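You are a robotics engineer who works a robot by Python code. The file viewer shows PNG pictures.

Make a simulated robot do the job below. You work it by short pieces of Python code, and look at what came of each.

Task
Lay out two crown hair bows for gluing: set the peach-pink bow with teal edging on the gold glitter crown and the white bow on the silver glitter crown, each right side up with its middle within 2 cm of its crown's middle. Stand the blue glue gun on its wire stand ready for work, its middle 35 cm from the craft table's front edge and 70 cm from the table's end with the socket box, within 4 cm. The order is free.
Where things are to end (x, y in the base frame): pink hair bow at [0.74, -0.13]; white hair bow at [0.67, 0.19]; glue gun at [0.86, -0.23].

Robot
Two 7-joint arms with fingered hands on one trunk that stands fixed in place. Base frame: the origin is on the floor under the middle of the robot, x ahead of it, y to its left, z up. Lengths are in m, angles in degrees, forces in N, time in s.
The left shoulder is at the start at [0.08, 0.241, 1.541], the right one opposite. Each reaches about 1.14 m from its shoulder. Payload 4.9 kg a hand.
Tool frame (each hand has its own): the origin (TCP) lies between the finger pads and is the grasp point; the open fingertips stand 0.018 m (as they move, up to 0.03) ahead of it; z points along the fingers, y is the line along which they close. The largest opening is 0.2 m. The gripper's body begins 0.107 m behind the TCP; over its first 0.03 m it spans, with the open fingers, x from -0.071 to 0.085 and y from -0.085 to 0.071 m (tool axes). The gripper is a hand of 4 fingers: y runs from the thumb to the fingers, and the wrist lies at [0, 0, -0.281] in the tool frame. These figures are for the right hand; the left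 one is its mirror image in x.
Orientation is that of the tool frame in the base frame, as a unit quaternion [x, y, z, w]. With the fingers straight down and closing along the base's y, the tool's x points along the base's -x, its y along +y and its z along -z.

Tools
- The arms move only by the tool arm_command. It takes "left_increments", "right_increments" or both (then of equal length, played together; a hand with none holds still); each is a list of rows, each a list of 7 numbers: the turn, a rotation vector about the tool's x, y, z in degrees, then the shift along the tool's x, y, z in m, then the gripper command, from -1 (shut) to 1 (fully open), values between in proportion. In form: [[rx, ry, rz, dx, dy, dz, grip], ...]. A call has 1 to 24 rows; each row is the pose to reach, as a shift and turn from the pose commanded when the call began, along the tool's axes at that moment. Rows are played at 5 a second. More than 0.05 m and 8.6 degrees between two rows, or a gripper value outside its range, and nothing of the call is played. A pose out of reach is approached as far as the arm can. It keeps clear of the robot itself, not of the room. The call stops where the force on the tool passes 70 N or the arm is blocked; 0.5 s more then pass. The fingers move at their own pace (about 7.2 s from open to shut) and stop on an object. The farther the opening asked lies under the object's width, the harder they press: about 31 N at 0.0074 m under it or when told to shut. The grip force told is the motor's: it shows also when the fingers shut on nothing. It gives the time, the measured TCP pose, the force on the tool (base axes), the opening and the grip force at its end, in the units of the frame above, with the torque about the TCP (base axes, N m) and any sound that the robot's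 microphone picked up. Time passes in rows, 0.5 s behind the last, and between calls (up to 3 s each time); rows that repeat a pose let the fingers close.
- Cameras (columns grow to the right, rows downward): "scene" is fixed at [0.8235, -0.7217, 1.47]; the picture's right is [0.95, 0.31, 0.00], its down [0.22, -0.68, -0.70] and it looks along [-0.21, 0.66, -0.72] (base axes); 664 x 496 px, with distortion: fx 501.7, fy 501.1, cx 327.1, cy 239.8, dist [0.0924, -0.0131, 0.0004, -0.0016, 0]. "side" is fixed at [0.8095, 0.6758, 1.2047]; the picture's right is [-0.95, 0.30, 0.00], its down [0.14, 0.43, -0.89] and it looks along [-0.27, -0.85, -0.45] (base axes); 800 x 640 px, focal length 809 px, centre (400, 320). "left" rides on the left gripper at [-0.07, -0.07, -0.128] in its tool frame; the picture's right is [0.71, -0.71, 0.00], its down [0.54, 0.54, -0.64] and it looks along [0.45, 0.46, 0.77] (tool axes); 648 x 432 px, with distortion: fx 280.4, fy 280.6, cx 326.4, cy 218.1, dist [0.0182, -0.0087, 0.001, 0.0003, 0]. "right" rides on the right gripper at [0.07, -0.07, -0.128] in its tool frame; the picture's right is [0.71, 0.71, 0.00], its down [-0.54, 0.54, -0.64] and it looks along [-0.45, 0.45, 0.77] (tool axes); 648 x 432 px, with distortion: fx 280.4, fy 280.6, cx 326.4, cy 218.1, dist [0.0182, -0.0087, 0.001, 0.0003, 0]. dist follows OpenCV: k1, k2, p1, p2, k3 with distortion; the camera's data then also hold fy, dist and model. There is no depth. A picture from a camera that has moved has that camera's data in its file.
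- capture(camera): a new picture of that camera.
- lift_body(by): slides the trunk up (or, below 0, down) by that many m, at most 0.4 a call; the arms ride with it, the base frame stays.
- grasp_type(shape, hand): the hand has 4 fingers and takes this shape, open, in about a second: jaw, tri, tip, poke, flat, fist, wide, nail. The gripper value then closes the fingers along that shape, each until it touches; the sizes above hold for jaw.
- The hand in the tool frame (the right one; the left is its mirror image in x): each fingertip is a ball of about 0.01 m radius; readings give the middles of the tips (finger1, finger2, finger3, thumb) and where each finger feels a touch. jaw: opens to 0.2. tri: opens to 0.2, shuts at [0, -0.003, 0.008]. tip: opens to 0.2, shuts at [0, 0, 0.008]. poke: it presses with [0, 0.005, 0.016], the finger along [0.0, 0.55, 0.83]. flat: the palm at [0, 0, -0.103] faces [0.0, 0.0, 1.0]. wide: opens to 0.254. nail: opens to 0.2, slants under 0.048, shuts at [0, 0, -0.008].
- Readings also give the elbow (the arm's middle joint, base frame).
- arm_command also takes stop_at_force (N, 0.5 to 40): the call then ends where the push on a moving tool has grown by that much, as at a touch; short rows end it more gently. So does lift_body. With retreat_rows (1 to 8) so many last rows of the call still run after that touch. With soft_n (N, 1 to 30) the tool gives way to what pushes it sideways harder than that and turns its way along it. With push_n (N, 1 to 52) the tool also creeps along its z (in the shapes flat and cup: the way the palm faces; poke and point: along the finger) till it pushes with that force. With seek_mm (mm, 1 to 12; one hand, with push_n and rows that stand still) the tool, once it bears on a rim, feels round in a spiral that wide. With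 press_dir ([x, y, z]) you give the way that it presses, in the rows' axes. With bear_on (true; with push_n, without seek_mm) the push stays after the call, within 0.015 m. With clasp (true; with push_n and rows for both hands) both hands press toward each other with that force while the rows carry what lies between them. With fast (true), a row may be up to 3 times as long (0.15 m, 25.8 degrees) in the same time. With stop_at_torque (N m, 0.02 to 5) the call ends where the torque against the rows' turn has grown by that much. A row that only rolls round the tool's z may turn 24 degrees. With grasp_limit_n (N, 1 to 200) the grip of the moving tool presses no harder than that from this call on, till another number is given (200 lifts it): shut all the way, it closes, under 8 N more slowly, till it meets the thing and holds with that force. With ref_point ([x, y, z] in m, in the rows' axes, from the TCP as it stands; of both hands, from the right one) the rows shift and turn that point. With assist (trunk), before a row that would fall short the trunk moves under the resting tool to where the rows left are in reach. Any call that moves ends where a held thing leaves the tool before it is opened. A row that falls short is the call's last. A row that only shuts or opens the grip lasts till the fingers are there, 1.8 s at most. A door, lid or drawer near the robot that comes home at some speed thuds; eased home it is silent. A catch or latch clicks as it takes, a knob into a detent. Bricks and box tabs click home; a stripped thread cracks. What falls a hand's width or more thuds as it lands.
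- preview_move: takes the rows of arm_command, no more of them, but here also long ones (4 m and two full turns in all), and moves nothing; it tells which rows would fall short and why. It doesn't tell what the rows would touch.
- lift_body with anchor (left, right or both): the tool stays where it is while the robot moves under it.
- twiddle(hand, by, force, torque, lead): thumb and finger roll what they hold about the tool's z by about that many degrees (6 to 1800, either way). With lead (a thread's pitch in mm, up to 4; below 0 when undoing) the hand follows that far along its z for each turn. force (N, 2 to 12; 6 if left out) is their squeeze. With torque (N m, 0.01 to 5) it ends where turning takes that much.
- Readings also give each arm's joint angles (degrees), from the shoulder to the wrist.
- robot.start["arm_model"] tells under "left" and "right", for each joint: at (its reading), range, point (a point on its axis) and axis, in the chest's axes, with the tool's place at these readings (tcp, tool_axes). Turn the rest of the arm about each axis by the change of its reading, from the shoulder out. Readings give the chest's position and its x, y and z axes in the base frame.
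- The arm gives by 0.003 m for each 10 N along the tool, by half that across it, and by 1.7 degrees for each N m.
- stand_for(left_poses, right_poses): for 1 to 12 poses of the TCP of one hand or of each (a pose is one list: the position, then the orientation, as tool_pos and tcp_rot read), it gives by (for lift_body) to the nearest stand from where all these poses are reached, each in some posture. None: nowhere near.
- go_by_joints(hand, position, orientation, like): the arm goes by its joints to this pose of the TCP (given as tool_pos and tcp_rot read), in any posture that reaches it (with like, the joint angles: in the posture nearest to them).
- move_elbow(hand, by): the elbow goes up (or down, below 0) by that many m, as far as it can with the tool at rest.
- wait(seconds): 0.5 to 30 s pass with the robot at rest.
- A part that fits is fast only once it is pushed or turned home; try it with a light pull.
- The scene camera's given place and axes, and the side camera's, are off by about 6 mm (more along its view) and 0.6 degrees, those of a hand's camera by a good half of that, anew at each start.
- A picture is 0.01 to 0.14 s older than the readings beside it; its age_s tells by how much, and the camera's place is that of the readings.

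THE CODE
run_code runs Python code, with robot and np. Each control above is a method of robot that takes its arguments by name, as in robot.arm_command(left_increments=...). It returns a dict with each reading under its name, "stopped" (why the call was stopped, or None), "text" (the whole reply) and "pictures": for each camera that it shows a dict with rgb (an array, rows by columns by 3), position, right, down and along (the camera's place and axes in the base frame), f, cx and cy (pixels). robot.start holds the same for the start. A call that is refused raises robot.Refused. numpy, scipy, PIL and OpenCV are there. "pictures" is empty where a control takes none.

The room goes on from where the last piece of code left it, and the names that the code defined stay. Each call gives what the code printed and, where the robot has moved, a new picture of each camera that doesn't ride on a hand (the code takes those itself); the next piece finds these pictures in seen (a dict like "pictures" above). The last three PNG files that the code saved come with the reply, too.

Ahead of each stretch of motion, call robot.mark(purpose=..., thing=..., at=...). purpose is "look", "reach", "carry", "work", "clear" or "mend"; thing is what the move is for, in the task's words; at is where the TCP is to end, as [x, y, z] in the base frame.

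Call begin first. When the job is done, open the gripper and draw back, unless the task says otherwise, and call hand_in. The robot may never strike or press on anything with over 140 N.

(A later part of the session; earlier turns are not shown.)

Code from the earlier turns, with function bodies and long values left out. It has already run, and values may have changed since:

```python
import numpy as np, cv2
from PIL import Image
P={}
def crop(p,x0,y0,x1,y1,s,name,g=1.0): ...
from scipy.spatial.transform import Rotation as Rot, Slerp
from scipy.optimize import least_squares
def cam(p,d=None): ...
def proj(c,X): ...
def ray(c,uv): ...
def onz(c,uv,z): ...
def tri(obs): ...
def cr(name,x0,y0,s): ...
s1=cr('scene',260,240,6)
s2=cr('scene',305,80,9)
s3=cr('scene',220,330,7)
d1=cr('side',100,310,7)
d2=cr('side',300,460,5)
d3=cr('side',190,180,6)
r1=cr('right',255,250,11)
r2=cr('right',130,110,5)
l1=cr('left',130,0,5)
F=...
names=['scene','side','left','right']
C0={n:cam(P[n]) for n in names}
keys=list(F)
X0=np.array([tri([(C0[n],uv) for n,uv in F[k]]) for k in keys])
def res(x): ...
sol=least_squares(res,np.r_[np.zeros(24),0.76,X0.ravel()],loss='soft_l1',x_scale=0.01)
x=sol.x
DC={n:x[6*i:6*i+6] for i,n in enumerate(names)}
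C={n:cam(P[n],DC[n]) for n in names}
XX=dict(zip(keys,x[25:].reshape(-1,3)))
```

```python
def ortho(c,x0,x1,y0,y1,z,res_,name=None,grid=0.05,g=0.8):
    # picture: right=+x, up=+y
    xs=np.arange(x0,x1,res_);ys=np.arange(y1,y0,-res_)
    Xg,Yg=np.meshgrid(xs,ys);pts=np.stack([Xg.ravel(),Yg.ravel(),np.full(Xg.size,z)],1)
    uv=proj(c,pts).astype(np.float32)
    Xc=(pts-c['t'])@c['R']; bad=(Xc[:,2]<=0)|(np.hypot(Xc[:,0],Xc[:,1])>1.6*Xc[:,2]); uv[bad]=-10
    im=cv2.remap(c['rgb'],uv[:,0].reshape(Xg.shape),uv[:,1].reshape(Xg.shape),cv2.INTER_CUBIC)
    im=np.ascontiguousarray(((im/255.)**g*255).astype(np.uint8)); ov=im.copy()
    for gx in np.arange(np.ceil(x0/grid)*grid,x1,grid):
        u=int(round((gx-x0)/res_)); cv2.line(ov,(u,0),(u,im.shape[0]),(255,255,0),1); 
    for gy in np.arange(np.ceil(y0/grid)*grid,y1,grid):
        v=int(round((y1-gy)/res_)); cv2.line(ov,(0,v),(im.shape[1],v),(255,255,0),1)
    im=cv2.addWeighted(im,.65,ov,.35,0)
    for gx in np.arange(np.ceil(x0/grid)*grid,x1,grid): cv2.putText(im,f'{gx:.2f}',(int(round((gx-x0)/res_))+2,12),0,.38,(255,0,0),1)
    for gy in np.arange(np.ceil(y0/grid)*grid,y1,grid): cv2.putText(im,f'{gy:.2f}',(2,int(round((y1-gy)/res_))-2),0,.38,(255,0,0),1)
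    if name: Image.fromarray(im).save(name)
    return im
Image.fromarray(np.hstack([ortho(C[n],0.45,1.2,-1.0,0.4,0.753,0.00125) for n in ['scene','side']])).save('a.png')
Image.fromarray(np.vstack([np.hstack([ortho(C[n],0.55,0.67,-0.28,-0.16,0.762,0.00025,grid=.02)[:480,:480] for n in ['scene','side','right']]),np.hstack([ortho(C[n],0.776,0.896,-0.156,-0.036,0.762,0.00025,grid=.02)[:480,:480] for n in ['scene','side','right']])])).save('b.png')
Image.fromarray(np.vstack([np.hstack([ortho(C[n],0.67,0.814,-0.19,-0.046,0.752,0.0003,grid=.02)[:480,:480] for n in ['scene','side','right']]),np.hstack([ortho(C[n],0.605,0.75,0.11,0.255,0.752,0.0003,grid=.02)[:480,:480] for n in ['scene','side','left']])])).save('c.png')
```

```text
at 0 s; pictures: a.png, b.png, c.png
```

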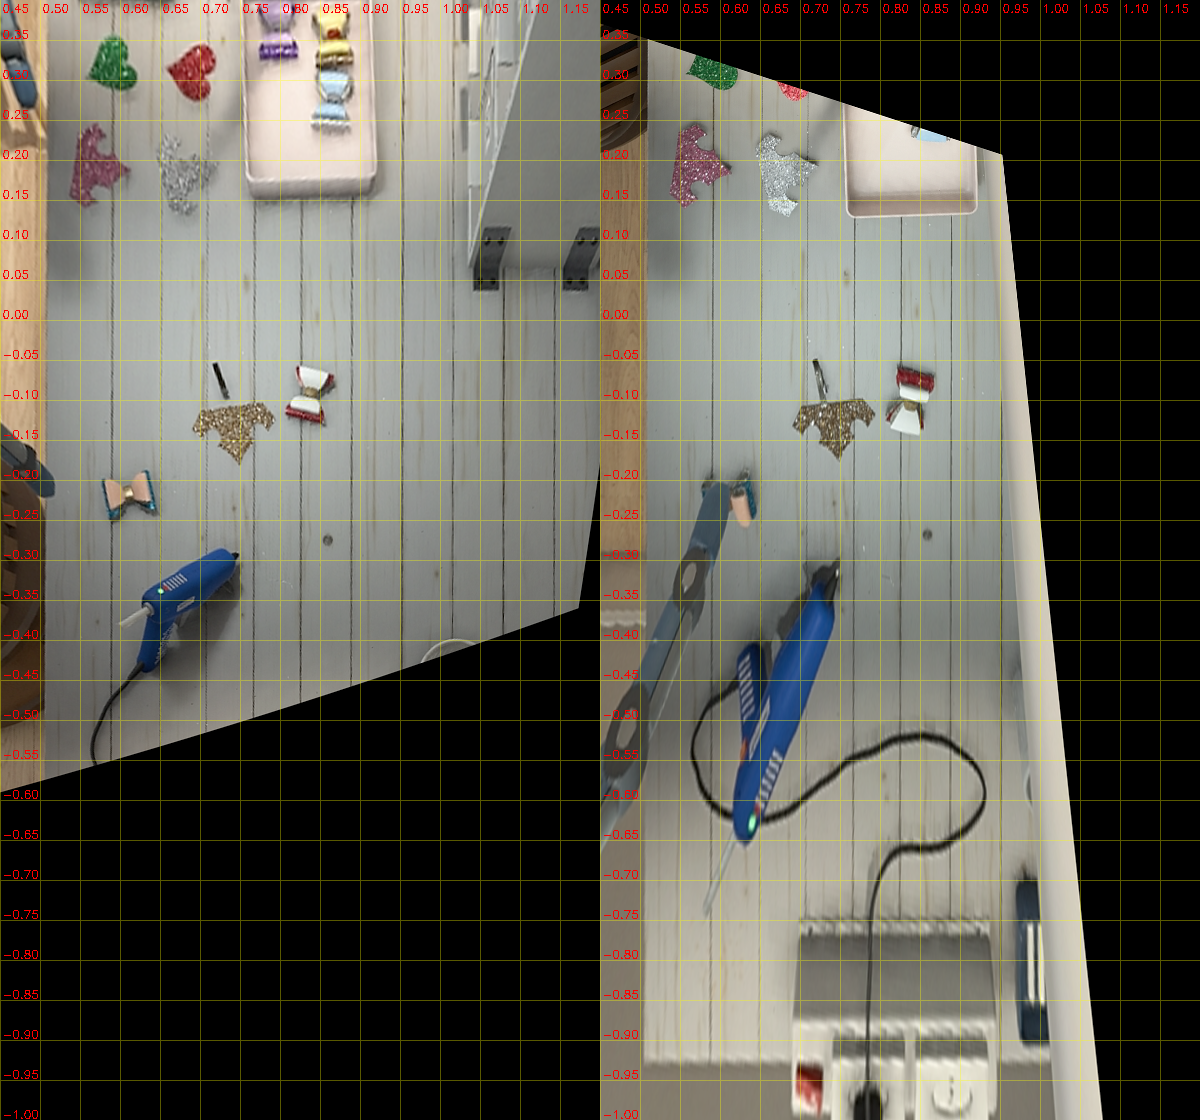

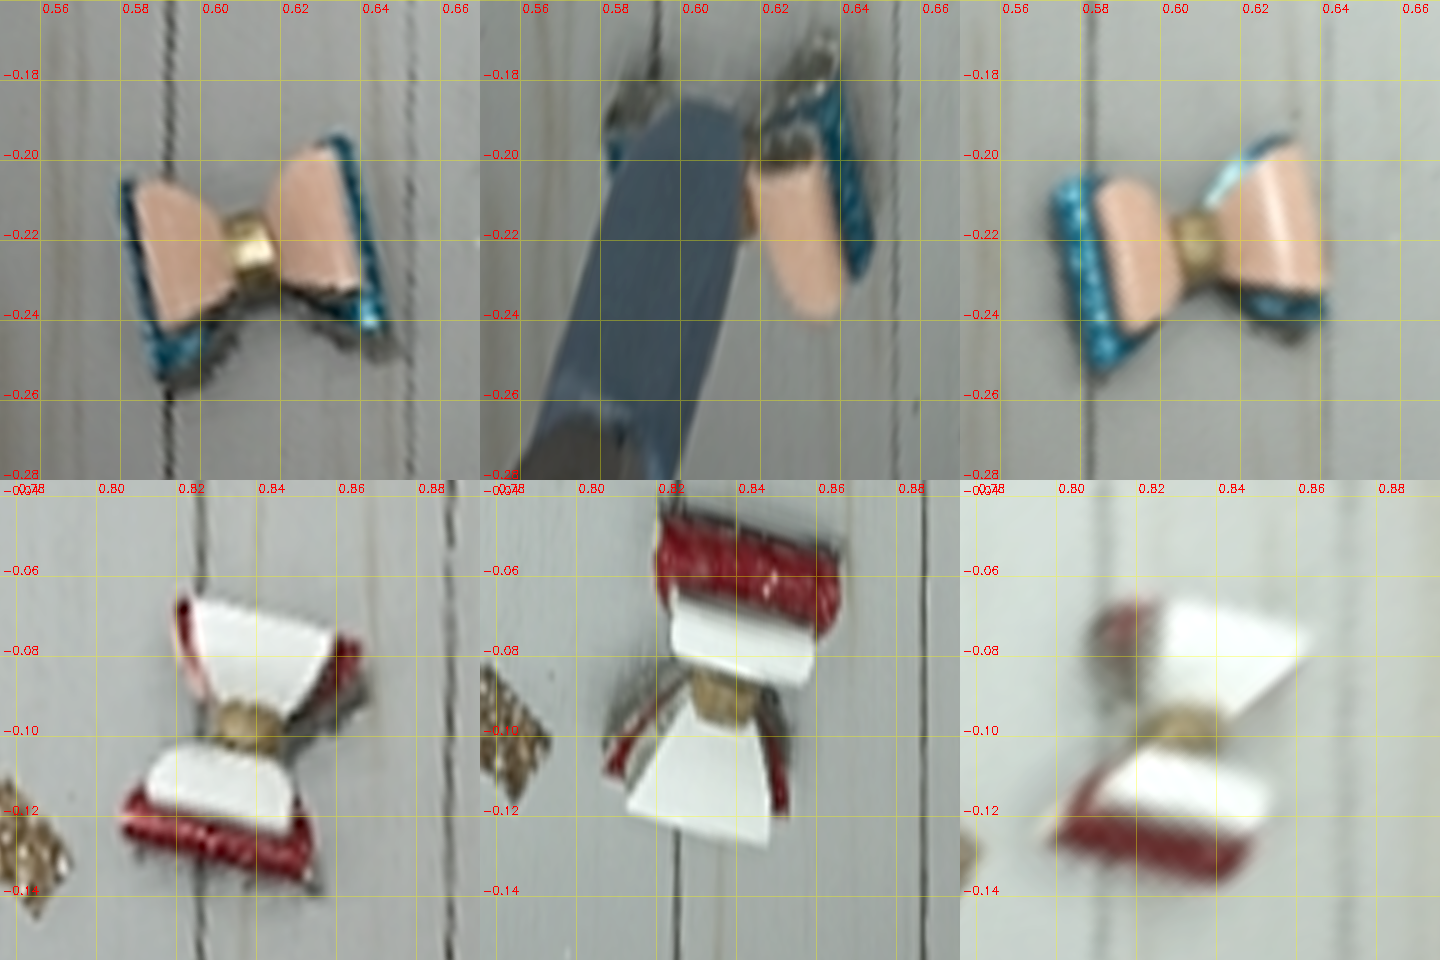

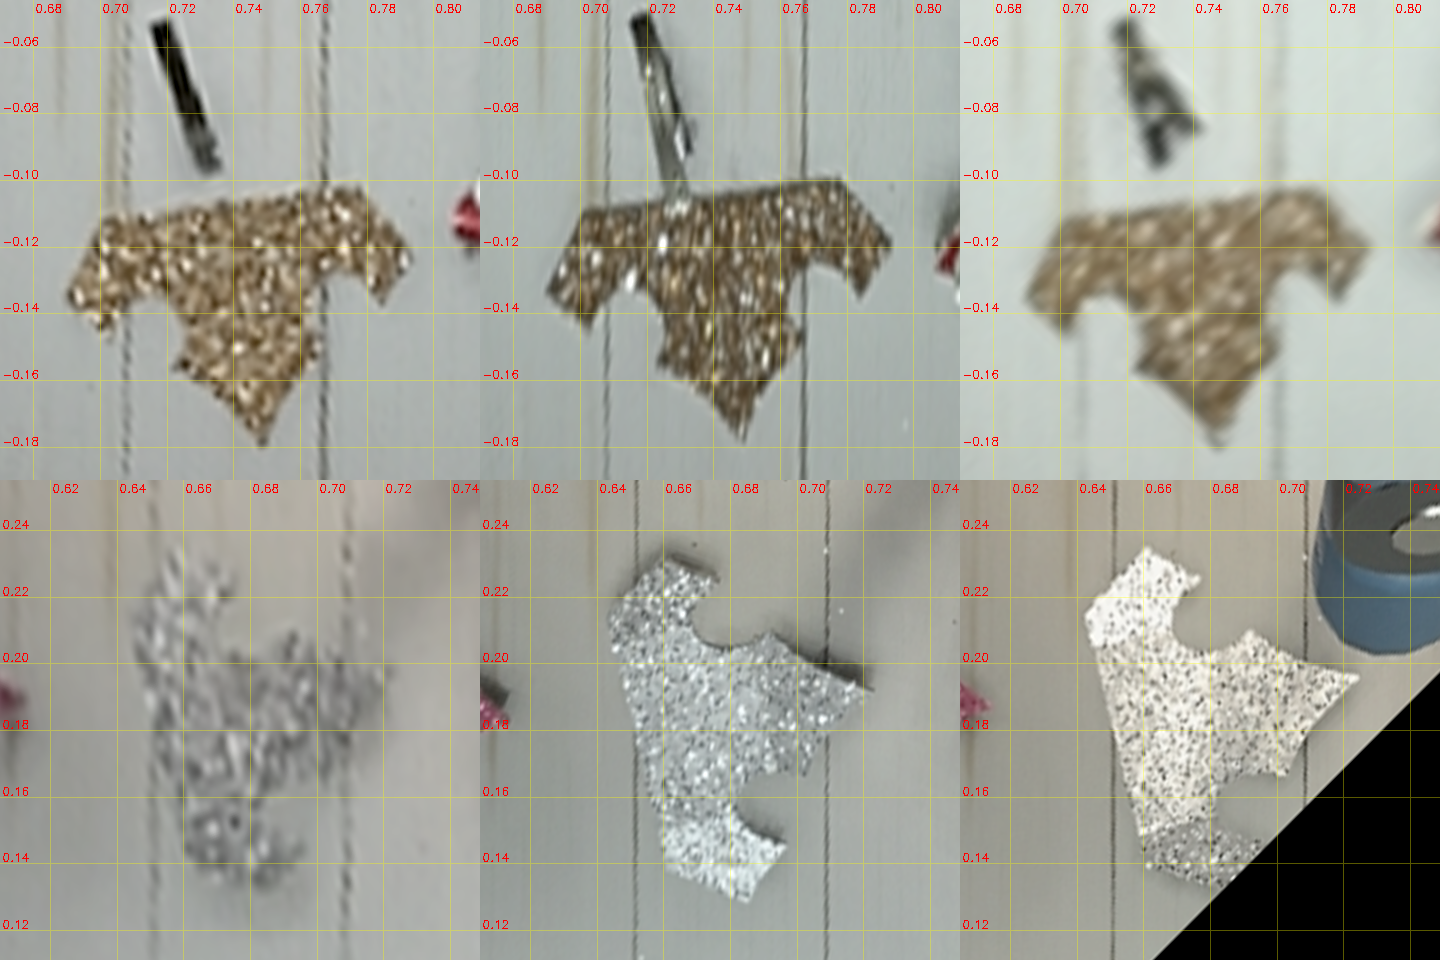

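```python
R0=Rot.from_quat([0,1,0,0])
def ori(yaw): return Rot.from_euler('z',yaw,degrees=True)*R0
def pose(p,yaw): return list(map(float,p))+list(map(float,ori(yaw).as_quat()))
def sf(**k):
    try:
        r=robot.stand_for(**k); return r['text']
    except Exception as e: return str(e)
print('R pink',sf(right_poses=[pose([.611,-.222,.755],11),pose([.742,-.131,.755],8),pose([.611,-.222,.83],11)]))
print('R white',sf(right_poses=[pose([.836,-.096,.755],77),pose([.675,.185,.755],103)]))
print('L white',sf(left_poses=[pose([.836,-.096,.755],-103),pose([.675,.185,.755],-77)]))
print('L white',sf(left_poses=[pose([.836,-.096,.755],77),pose([.675,.185,.755],103)]))
print('R gun',sf(right_poses=[pose([.684,-.369,.80],48),pose([.86,-.23,.80],48),pose([.684,-.369,.9],48)]))
```

```text
R pink by: -0.3
R white by: -0.3
L white by: None
L white by: None
R gun by: -0.4
at 0 s; pictures: scene, side
```

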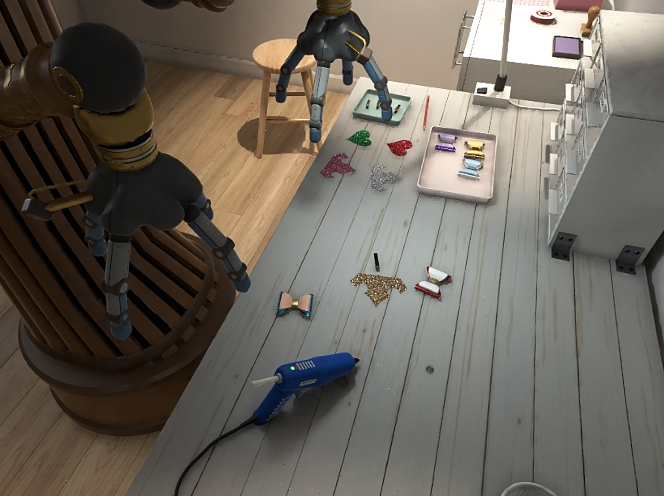

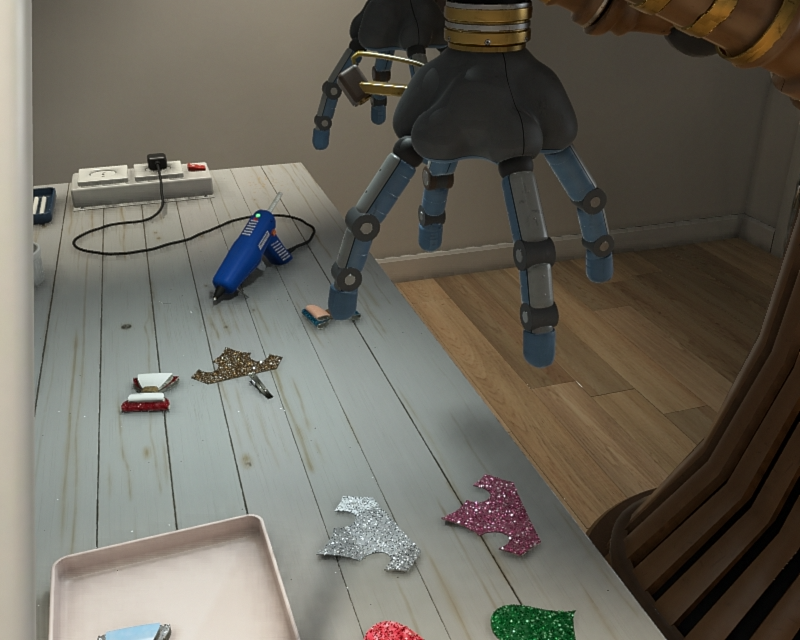

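```python
AM=robot.start['arm_model']
CH=np.array(robot.start['chest position']); CA=np.array(robot.start['chest axes']).T
def fk(h,q,dz=0):
    m=AM[h];R=np.eye(3);t=np.zeros(3);pts=[]
    for i in range(7):
        a=np.array(m['axis'][i]);p=np.array(m['point'][i])
        pts.append(R@p+t)
        Ri=Rot.from_rotvec(a/np.linalg.norm(a)*np.radians(q[i]-m['at'][i])).as_matrix()
        t=t+R@(p-Ri@p);R=R@Ri
    tcp=R@np.array(m['tcp'])+t; Rt=R@np.array(m['tool_axes']).T
    o=CH+[0,0,dz]
    return CA@tcp+o,CA@Rt,np.array(pts)@CA.T+o
def ik(h,p,Rr,dz,q0,w=1e-5):
    rg=np.array(AM[h]['range']);q0=np.clip(q0,rg[:,0]+.6,rg[:,1]-.6)
    def f(q):
        a,b,_=fk(h,q,dz); return np.r_[a-p,0.3*Rot.from_matrix(Rr.as_matrix().T@b).as_rotvec(),w*(q-q0)]
    s=least_squares(f,q0,bounds=(rg[:,0]+.5,rg[:,1]-.5),x_scale=50)
    return s.x,np.linalg.norm(s.fun[:6])
qr=np.array(AM['right']['at']);ql=np.array(AM['left']['at'])
print(fk('right',qr))
for dz in [-.2,-.25,-.3,-.35,-.4]:
    print('dz',dz);q=qr
    for n,p,y in [('start',[.48,-.339,.95],0),('pinkup',[.611,-.222,.85],11),('pink',[.611,-.222,.755],11),('gold',[.742,-.131,.755],8),('white',[.836,-.096,.755],77),('silver',[.675,.185,.755],103),('gunup',[.684,-.369,.92],48),('gun',[.684,-.369,.80],48),('gunT',[.855,-.23,.80],48)]:
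        q,e=ik('right',np.array(p),ori(y),dz,q);print('  ',n,round(e,4),q.round(0),fk('right',q,dz)[2][3])
```

```text
(array([ 0.4752, -0.3395,  0.9521]), array([[-1.    , -0.    ,  0.0044],
       [-0.0001,  1.    , -0.0006],
       [-0.0044, -0.0006, -1.    ]]), array([[ 0.0786, -0.2414,  1.6519],
       [ 0.0786, -0.2413,  1.5416],
       [ 0.071 , -0.2415,  1.4076],
       [ 0.0933, -0.2515,  1.0928],
       [ 0.2269, -0.2827,  1.1122],
       [ 0.4739, -0.3393,  1.2328],
       [ 0.4742, -0.3393,  1.1628]]))
dz -0.2
   start 0.0 [-101.  -54.   92.  132.   62. -114.  -44.] [ 0.186  -0.5882  1.0772]
   pinkup 0.0738 [-106.  -34.   90.  119.   37. -105.  -67.] [ 0.1888 -0.468   0.9698]
   pink 0.0538 [-106.  -24.   90.  110.   25. -101.  -76.] [ 0.1695 -0.4028  0.9325]
   gold 0.1645 [-106.  -15.   90.  108.   15.  -86.  -77.] [ 0.1514 -0.3418  0.9099]
   white 0.2378 [-106.  -13.   90.  105.   13.  -75. -147.] [ 0.1473 -0.3279  0.9063]
   silver 0.0 [ -54.   44.   40.   57.  -27.  -94. -171.] [0.2962 0.0157 1.0445]
   gunup 0.0383 [ -25.   40.   51.   96.  -35. -114. -171.] [ 0.3692 -0.1406  1.0143]
   gun 0.0 [ -24.   34.   53.   89.  -28. -109. -171.] [ 0.3374 -0.1628  0.983 ]
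   gunT 0.0 [ -18.   54.   46.   48.  -35.  -92. -152.] [ 0.448  -0.1521  1.1022]
dz -0.25
   start 0.0 [-104.  -60.   96.  133.   71. -114.  -39.] [ 0.2095 -0.6105  1.0719]
   pinkup 0.0864 [-106.  -42.   90.  124.   47. -103.  -61.] [ 0.2035 -0.5177  0.9603]
   pink 0.0633 [-106.  -28.   90.  115.   30. -104.  -72.] [ 0.1784 -0.4327  0.8977]
   gold 0.1732 [-106.  -18.   90.  112.   19.  -89.  -74.] [ 0.1584 -0.3655  0.8674]
   white 0.2449 [-106.  -16.   90.  109.   16.  -77. -145.] [ 0.1533 -0.3482  0.8618]
   silver 0.0 [ -54.   45.   36.   63.  -25. -101. -171.] [0.2974 0.0174 0.9968]
   gunup 0.0615 [ -27.   45.   53.   97.  -42. -114. -171.] [ 0.3889 -0.1197  0.9906]
   gun 0.0021 [ -22.   35.   48.   93.  -28. -114. -171.] [ 0.3483 -0.1679  0.9401]
   gunT 0.0 [ -19.   54.   42.   54.  -34.  -98. -153.] [ 0.4493 -0.1465  1.0564]
dz -0.3
   start 0.002 [-106.  -65.  102.  134.   79. -114.  -35.] [ 0.228  -0.6257  1.0635]
   pinkup 0.0985 [-106.  -54.   90.  126.   58.  -98.  -54.] [ 0.2203 -0.5744  0.9757]
   pink 0.075 [-106.  -35.   90.  120.   38. -105.  -67.] [ 0.1901 -0.4725  0.873 ]
   gold 0.1842 [-106.  -23.   90.  117.   25.  -90.  -70.] [ 0.1687 -0.4     0.8312]
   white 0.2543 [-106.  -20.   90.  113.   21.  -79. -142.] [ 0.1621 -0.3777  0.8219]
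   silver 0.0 [ -53.   46.   33.   67.  -24. -107. -171.] [0.303  0.0204 0.9538]
   gunup 0.0819 [ -28.   51.   54.   96.  -50. -114. -171.] [ 0.4128 -0.0986  0.9777]
   gun 0.0284 [ -24.   38.   50.   95.  -33. -114. -171.] [ 0.3625 -0.1487  0.9062]
   gunT 0.0 [ -20.   57.   45.   58.  -37. -102. -155.] [ 0.4558 -0.1319  1.0239]
dz -0.35
   start 0.0289 [-105.  -65.  107.  135.   84. -114.  -35.] [ 0.2227 -0.6294  1.0173]
   pinkup 0.108 [-106.  -65.   91.  128.   69.  -91.  -49.] [ 0.2338 -0.62    1.0065]
   pink 0.0877 [-106.  -43.   90.  124.   48. -103.  -60.] [ 0.2051 -0.5232  0.8656]
   gold 0.1968 [-106.  -31.   90.  120.   33.  -90.  -65.] [ 0.1837 -0.4508  0.8084]
   white 0.2656 [-106.  -27.   90.  117.   28.  -80. -138.] [ 0.1751 -0.4219  0.7918]
   silver 0.0 [ -52.   47.   30.   71.  -23. -112. -171.] [0.312  0.0244 0.9148]
   gunup 0.099 [ -29.   59.   56.   93.  -59. -114. -171.] [ 0.4398 -0.0799  0.979 ]
   gun 0.0525 [ -26.   42.   52.   96.  -39. -114. -171.] [ 0.3805 -0.1281  0.879 ]
   gunT 0.0 [ -22.   61.   47.   61.  -42. -106. -158.] [ 0.4642 -0.1182  0.9971]
dz -0.4
   start 0.0 [ -51.  108.   85.  133. -106.  -81. -171.] [0.3801 0.0606 1.2816]
   pinkup 0.0 [ -56.  100.   99.  115.  -96.  -78. -159.] [0.3621 0.0994 1.2139]
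   pink 0.0 [ -54.   94.  107.  113.  -87.  -73. -160.] [0.3744 0.0962 1.158 ]
   gold 0.0 [ -50.   91.  105.   87.  -92.  -75. -135.] [0.3971 0.0753 1.1389]
   white 0.0148 [ -27.  106.  146.   59. -143.  -58. -171.] [ 0.4801 -0.0623  1.2334]
   silver 0.0303 [ -55.  110.  146.   68. -145.  -54. -171.] [0.3459 0.0997 1.2598]
   gunup 0.0556 [ -25.  123.  126.   90. -138.  -63. -171.] [ 0.4429 -0.1087  1.3682]
   gun 0.0302 [ -13.  123.  146.   94. -144.  -44. -171.] [ 0.4652 -0.1732  1.3598]
   gunT 0.0 [ -17.  111.  146.   62. -143.  -58. -156.] [ 0.4968 -0.1386  1.2691]
at 0 s; pictures: none, as the robot has not moved
```

```python
def rv(a,t):
    K=np.array([[0,-a[2],a[1]],[a[2],0,-a[0]],[-a[1],a[0],0]]);return np.eye(3)+np.sin(t)*K+(1-np.cos(t))*K@K
AX={h:[np.array(a)/np.linalg.norm(a) for a in AM[h]['axis']] for h in AM}
def fk(h,q,dz=0):
    m=AM[h];R=np.eye(3);t=np.zeros(3);pts=[]
    for i in range(7):
        p=np.array(m['point'][i]); pts.append(R@p+t)
        Ri=rv(AX[h][i],np.radians(q[i]-m['at'][i])); t=t+R@(p-Ri@p);R=R@Ri
    tcp=R@np.array(m['tcp'])+t; Rt=R@np.array(m['tool_axes']).T
    o=CH+[0,0,dz]
    return CA@tcp+o,CA@Rt,np.array(pts)@CA.T+o
def ik3(h,p,Rr,dz,q3,q0):
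    Rm=Rr.as_matrix()
    def f(v):
        q=np.insert(v,2,q3);a,b,_=fk(h,q,dz); return np.r_[a-p,0.3*(b-Rm).ravel()]
    s=least_squares(f,np.delete(q0,2),method='lm'); return np.insert(s.x,2,q3),np.linalg.norm(s.fun[:3])
for dz in [-.15,-.2,-.25,-.3]:
    print('dz',dz)
    for n,p,y in [('pinkup',[.611,-.222,.82],11),('pink',[.611,-.222,.755],11),('gold',[.742,-.131,.755],8),('white',[.836,-.096,.755],77),('silver',[.675,.185,.755],103),('gunup',[.684,-.369,.9],48),('gunT',[.855,-.23,.80],48)]:
        s=''
        for q3 in [-40,0,40]:
            q,e=ik3('right',np.array(p),ori(y),dz,q3,np.array([0,30,0,70,0,-100,-100-y]));s+=f' | {e:.3f} {q.round(0)}'
        print('  ',n,s)
```

```text
dz -0.15
   pinkup  | 0.000 [  31.   16.  -40.  102.   11. -114.  -89.] | 0.000 [  -2.   13.    0.  102.    0. -115.  -99.] | 0.000 [ -35.   16.   40.  102.  -11. -114. -109.]
   pink  | 0.000 [  31.   13.  -40.   95.    9. -106.  -91.] | 0.000 [  -2.   11.    0.   95.    0. -106.  -99.] | 0.000 [ -35.   13.   40.   95.   -9. -106. -107.]
   gold  | 0.000 [ 13.  34. -40.  68.  21. -95. -75.] | 0.000 [ -9.  30.   0.  68.   0. -97. -89.] | 0.000 [ -32.   34.   40.   68.  -21.  -95. -102.]
   white  | 0.000 [   0.   53.  -40.   32.   31.  -79. -147.] | 0.000 [ -11.   50.    0.   32.    0.  -82. -156.] | 0.000 [ -22.   53.   40.   32.  -31.  -79. -166.]
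   silver  | 0.000 [ -19.   44.  -40.   50.   27.  -87. -145.] | 0.000 [ -36.   40.    0.   50.    0.  -90. -157.] | 0.000 [ -52.   44.   40.   50.  -27.  -87. -170.]
   gunup  | 0.000 [  40.   32.  -40.   93.   23. -117. -132.] | 0.000 [  12.   27.    0.   93.    0. -120. -150.] | 0.000 [ -16.   32.   40.   93.  -22. -117. -168.]
   gunT  | 0.000 [  12.   53.  -40.   40.   31.  -86. -126.] | 0.000 [  -1.   49.    0.   40.    0.  -89. -137.] | 0.000 [ -14.   53.   40.   40.  -31.  -86. -149.]
dz -0.2
   pinkup  | 0.000 [  31.   19.  -40.  106.   14. -120.  -86.] | 0.000 [  -2.   15.    0.  106.    0. -121.  -99.] | 0.000 [ -35.   19.   40.  106.  -14. -120. -112.]
   pink  | 0.000 [  31.   15.  -40.  100.   11. -112.  -89.] | 0.000 [  -2.   12.    0.  100.    0. -113.  -99.] | 0.000 [ -35.   15.   40.  100.  -11. -112. -109.]
   gold  | 0.000 [  15.   35.  -40.   74.   22. -101.  -74.] | 0.000 [  -9.   30.    0.   74.    0. -104.  -89.] | 0.000 [ -33.   35.   40.   74.  -22. -101. -103.]
   white  | 0.000 [   3.   51.  -40.   44.   30.  -88. -144.] | 0.000 [ -11.   47.    0.   44.    0.  -91. -156.] | 0.000 [ -25.   51.   40.   44.  -30.  -88. -168.]
   silver  | 0.000 [ -17.   44.  -40.   57.   27.  -94. -143.] | 0.000 [ -36.   40.    0.   57.    0.  -97. -157.] | 0.000 [ -54.   44.   40.   57.  -27.  -94. -172.]
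   gunup  | 0.000 [  40.   36.  -40.   96.   26. -122. -130.] | 0.000 [  12.   30.    0.   96.    0. -126. -150.] | 0.000 [ -16.   36.   40.   96.  -26. -122. -170.]
   gunT  | 0.000 [  15.   53.  -40.   48.   31.  -93. -124.] | 0.000 [  -1.   48.    0.   48.    0.  -97. -137.] | 0.000 [ -16.   53.   40.   48.  -31.  -93. -150.]
dz -0.25
   pinkup  | 0.000 [  30.   23.  -40.  109.   18. -126.  -83.] | 0.000 [  -2.   18.    0.  109.    0. -128.  -99.] | 0.000 [ -35.   23.   40.  109.  -18. -126. -115.]
   pink  | 0.000 [  31.   18.  -40.  105.   13. -118.  -87.] | 0.000 [  -2.   15.    0.  105.    0. -119.  -99.] | 0.000 [ -35.   18.   40.  105.  -13. -118. -111.]
   gold  | 0.000 [  15.   37.  -40.   78.   24. -107.  -72.] | 0.000 [  -9.   32.    0.   78.    0. -110.  -89.] | 0.000 [ -34.   37.   40.   78.  -24. -107. -105.]
   white  | 0.000 [   5.   52.  -40.   51.   30.  -94. -142.] | 0.000 [ -11.   47.    0.   51.    0.  -98. -156.] | 0.000 [ -27.   52.   40.   51.  -30.  -94. -170.]
   silver  | 0.000 [ -16.   46.  -40.   63.   28. -100. -142.] | 0.000 [ -36.   41.    0.   63.    0. -104. -157.] | 0.000 [ -56.   46.   40.   63.  -28. -100. -173.]
   gunup  | 0.000 [  40.   40.  -40.   98.   30. -126. -126.] | 0.000 [  12.   33.    0.   98.    0. -131. -150.] | 0.000 [ -16.   40.   40.   98.  -30. -126. -174.]
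   gunT  | 0.000 [  16.   54.  -40.   54.   32.  -99. -122.] | 0.000 [  -1.   49.    0.   54.    0. -103. -137.] | 0.000 [ -18.   54.   40.   54.  -32.  -99. -152.]
dz -0.3
   pinkup  | 0.000 [  30.   27.  -40.  112.   23. -131.  -79.] | 0.000 [  -2.   22.    0.  112.    0. -134.  -99.] | 0.000 [ -34.   27.   40.  112.  -23. -131. -119.]
   pink  | 0.000 [  30.   22.  -40.  108.   17. -124.  -84.] | 0.000 [  -2.   17.    0.  108.    0. -126.  -99.] | 0.000 [ -35.   22.   40.  108.  -17. -124. -114.]
   gold  | 0.000 [  16.   39.  -40.   82.   26. -112.  -70.] | 0.000 [  -9.   34.    0.   82.    0. -116.  -89.] | 0.000 [ -35.   39.   40.   82.  -26. -112. -107.]
   white  | 0.000 [   7.   53.  -40.   56.   31. -100. -141.] | 0.000 [ -11.   48.    0.   56.    0. -104. -156.] | 0.000 [ -28.   53.   40.   56.  -31. -100. -171.]
   silver  | 0.000 [ -15.   47.  -40.   67.   29. -105. -140.] | 0.000 [ -36.   42.    0.   67.    0. -109. -157.] | 0.000 [ -56.   47.   40.   67.  -29. -105. -175.]
   gunup  | 0.000 [  40.   44.  -40.   99.   36. -130. -122.] | 0.000 [  12.   37.    0.   99.    0. -136. -150.] | 0.000 [ -16.   44.   40.   99.  -36. -130. -177.]
   gunT  | 0.000 [  17.   56.  -40.   58.   33. -104. -121.] | 0.000 [  -1.   51.    0.   58.    0. -108. -137.] | 0.000 [ -19.   56.   40.   58.  -33. -104. -153.]
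at 0 s; pictures: none, as the robot has not moved
```

```python
S=dict(robot.start)
def upd(r,show=True):
    global S
    S.update({k:v for k,v in r.items() if k!='pictures'})
    if show:
        print('\n'.join(l for l in r['text'].split('\n') if not l.startswith('left_') and not l.startswith('chest axes')))
    return r
def cur(h='right'): return np.array(S[h+'_tool_pos']),Rot.from_quat(S[h+'_tcp_rot'])
def G(w): return float(np.clip(w/0.1-1,-1,1))
def rows_from(h,ps,Rs,gs):
    p0,Rc=cur(h)
    return [[*map(float,(Rc.inv()*R).as_rotvec(degrees=True)),*map(float,Rc.inv().apply(np.array(p)-p0)),float(g)] for p,R,g in zip(ps,Rs,gs)]
def ease(n): 
    t=np.arange(1,n+1)/n; return 0.75*(3*t*t-2*t**3)+0.25*t
def bez(pts,u):
    pts=[np.array(p,float) for p in pts]
    while len(pts)>1: pts=[a*(1-u)+b*u for a,b in zip(pts[:-1],pts[1:])]
    return pts[0]
def path(h,ctrl,Rend,g,n,rot=(0,1)):
    p0,Rc=cur(h); U=np.linspace(0,1,200); B=np.array([bez([p0]+list(ctrl),u) for u in U])
    L=np.r_[0,np.cumsum(np.linalg.norm(np.diff(B,axis=0),axis=1))]+1e-9*U
    s=ease(n); ps=np.stack([np.interp(s*L[-1],L,B[:,i]) for i in range(3)],1)
    sl=Slerp([0,1],Rot.concatenate([Rc,Rend])); Rs=[sl(np.clip((x-rot[0])/(rot[1]-rot[0]),0,1)) for x in s]
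    gs=[g]*n if np.isscalar(g) else g
    return rows_from(h,ps,Rs,gs)
print('stool',tri([(C['scene'],(283,55)),(C['left'],(247,345))]))
print('table corner',onz(C['scene'],(360,78),.75))
Lr=path('left',[[0.35,0.55,0.94]],ori(0),1,18)
Rr=path('right',[[0.611,-0.222,0.955]],ori(11),G(0.036),18)
print(robot.preview_move(left_increments=Lr,right_increments=Rr)['text'])
```

```text
stool [0.0986 1.0431 0.5612]
table corner [0.5116 0.6151 0.75  ]
every row is in reach
left fingertips at the last pose, as now bent (base frame): [[0.459, 0.55, 0.932], [0.349, 0.659, 0.931], [0.239, 0.549, 0.932], [0.35, 0.439, 0.932]]
right fingertips at the last pose, as now bent (base frame): [[0.503, -0.243, 0.948], [0.589, -0.115, 0.948], [0.717, -0.201, 0.948], [0.631, -0.33, 0.948]]
at 0 s; pictures: scene, side
```

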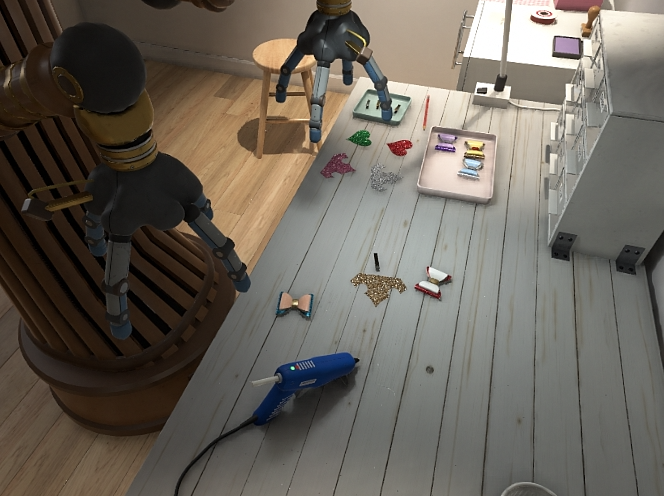

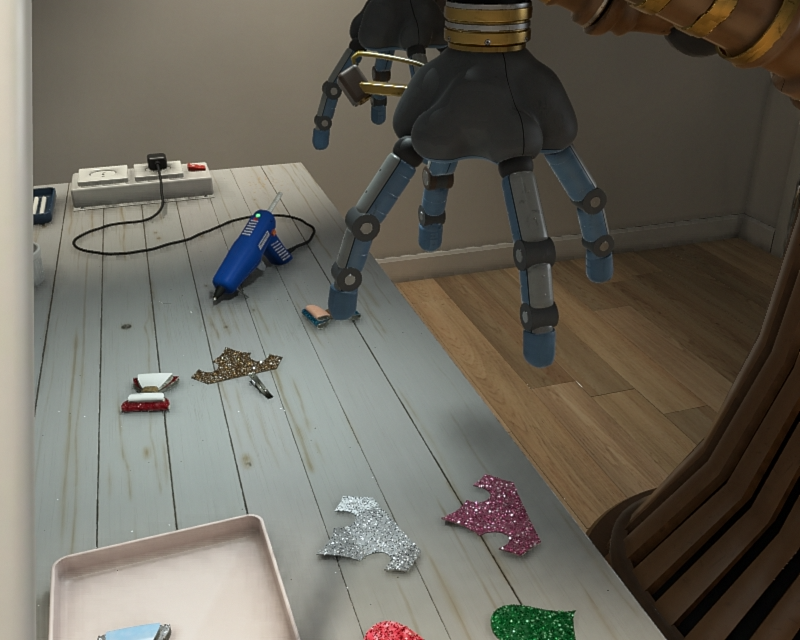

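```python
robot.mark(purpose='reach',thing='peach-pink bow with teal edging',at=[0.611,-0.222,0.756])
upd(robot.grasp_type(shape='nail',hand='right'))
Lr=path('left',[[0.35,0.55,0.94]],ori(0),1,18)
Rr=path('right',[[0.611,-0.222,0.958]],ori(11),G(0.034),18)
r=upd(robot.arm_command(left_increments=Lr,right_increments=Rr))
print(S['left_tool_pos'])
H1=robot.capture(camera='right')['pictures']['right']
crop(H1,0,0,648,432,2,'a.png',0.8)
```

```text
t: 0.9
right_tool_pos: [0.4794, -0.3389, 0.9504]
right_tcp_rot: [0.0, 1.0, 0.0, 0.0]
right_force: [-0.7, -0.1, 0.7]
right_wrist_torque: [-0.02, 0.0, 0.03]
right_grip_width: 0.2
right_finger_force: 0.1
right_shape: nail
right_fingertips: [[0.1449, 0.0003, -0.0122], [0.0, 0.1093, 0.0081], [-0.1451, -0.0005, -0.0118], [-0.0003, -0.1096, 0.0074]]
right_joint angles: [-1.4, -3.3, 14.7, 118.6, 1.0, -115.3, -102.9]
right_elbow: [0.0959, -0.2501, 1.0898]
trunk travel left (down, up): [-0.559, 0.281]
chest position: [0.0031, -0.0012, 1.5414]
t: 5.5
right_tool_pos: [0.6108, -0.2219, 0.9585]
right_tcp_rot: [-0.094, 0.996, -0.002, -0.001]
right_force: [0.6, -0.3, 0.4]
right_wrist_torque: [0.02, 0.0, 0.03]
right_grip_width: 0.0349
right_finger_force: 0.0
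right_shape: nail
right_fingertips: [[0.1458, -0.0004, -0.013], [-0.0002, 0.027, -0.0079], [-0.146, -0.0002, -0.012], [0.0003, -0.0265, -0.0084]]
right_joint angles: [-8.3, 12.0, 7.1, 101.8, -1.9, -113.6, -100.2]
right_elbow: [0.2129, -0.2281, 1.1124]
left joints allow a turn about the tool's z of: [270.0, -130.0]
right joints allow a turn about the tool's z of: [330.0, -70.0]
trunk travel left (down, up): [-0.559, 0.281]
chest position: [0.0053, 0.0007, 1.541]
[0.3508, 0.5504, 0.9399]
at 6 s; pictures: scene, side, a.png
```

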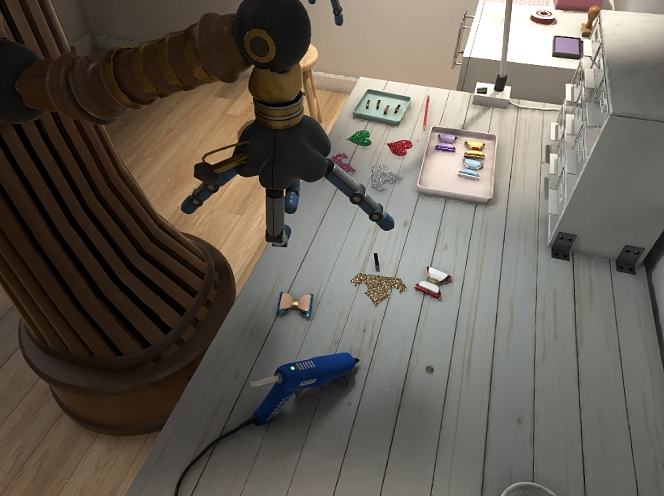

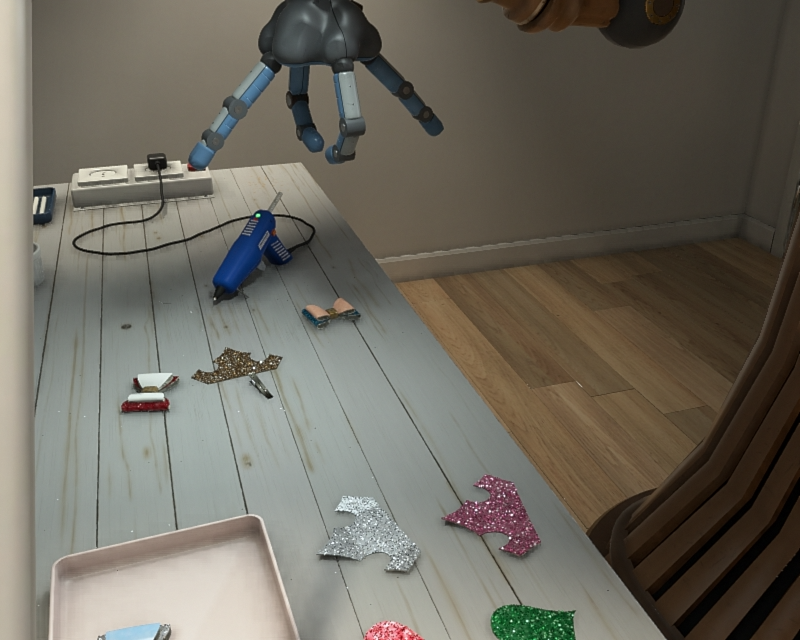

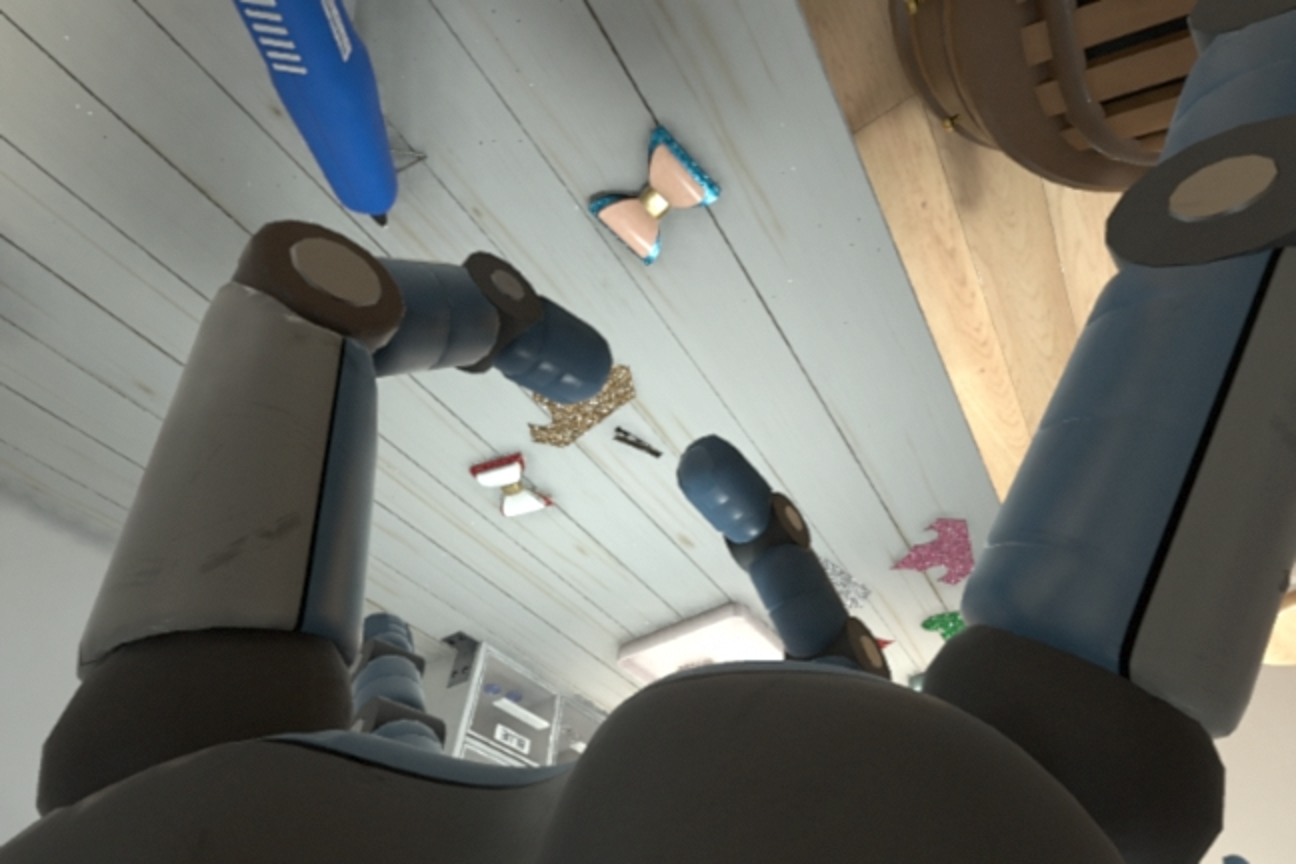

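```python
side1=seen['side']
crop(side1,295,285,370,340,16,'b.png',0.7)
r=upd(robot.lift_body(by=-0.16))
H2=robot.capture(camera='right')['pictures']['right']
crop(H2,200,80,460,300,5,'a.png',0.8)
c1=cam(H1,DC['right']);c2=cam(H2,DC['right'])
Image.fromarray(np.hstack([ortho(c,0.55,0.67,-0.28,-0.16,0.760,0.00025,grid=.02)[:480,:480] for c in [cam(side1,DC['side']),c1,c2]])).save('c.png')
```

```text
t: 8.0
right_tool_pos: [0.6087, -0.2215, 0.7987]
right_tcp_rot: [-0.094, 0.996, -0.002, -0.001]
right_force: [-0.1, 0.2, -0.7]
right_wrist_torque: [0.01, 0.0, 0.02]
right_grip_width: 0.0349
right_finger_force: 0.0
right_shape: nail
right_fingertips: [[0.1458, -0.0004, -0.013], [-0.0002, 0.027, -0.0079], [-0.146, -0.0002, -0.012], [0.0003, -0.0265, -0.0084]]
right_joint angles: [-10.0, 12.1, 9.1, 101.8, -2.4, -113.6, -100.6]
right_elbow: [0.212, -0.2231, 0.9512]
trunk travel left (down, up): [-0.399, 0.441]
chest position: [0.0026, 0.0022, 1.3812]
at 8 s; pictures: scene, side, b.png, a.png, c.png
```

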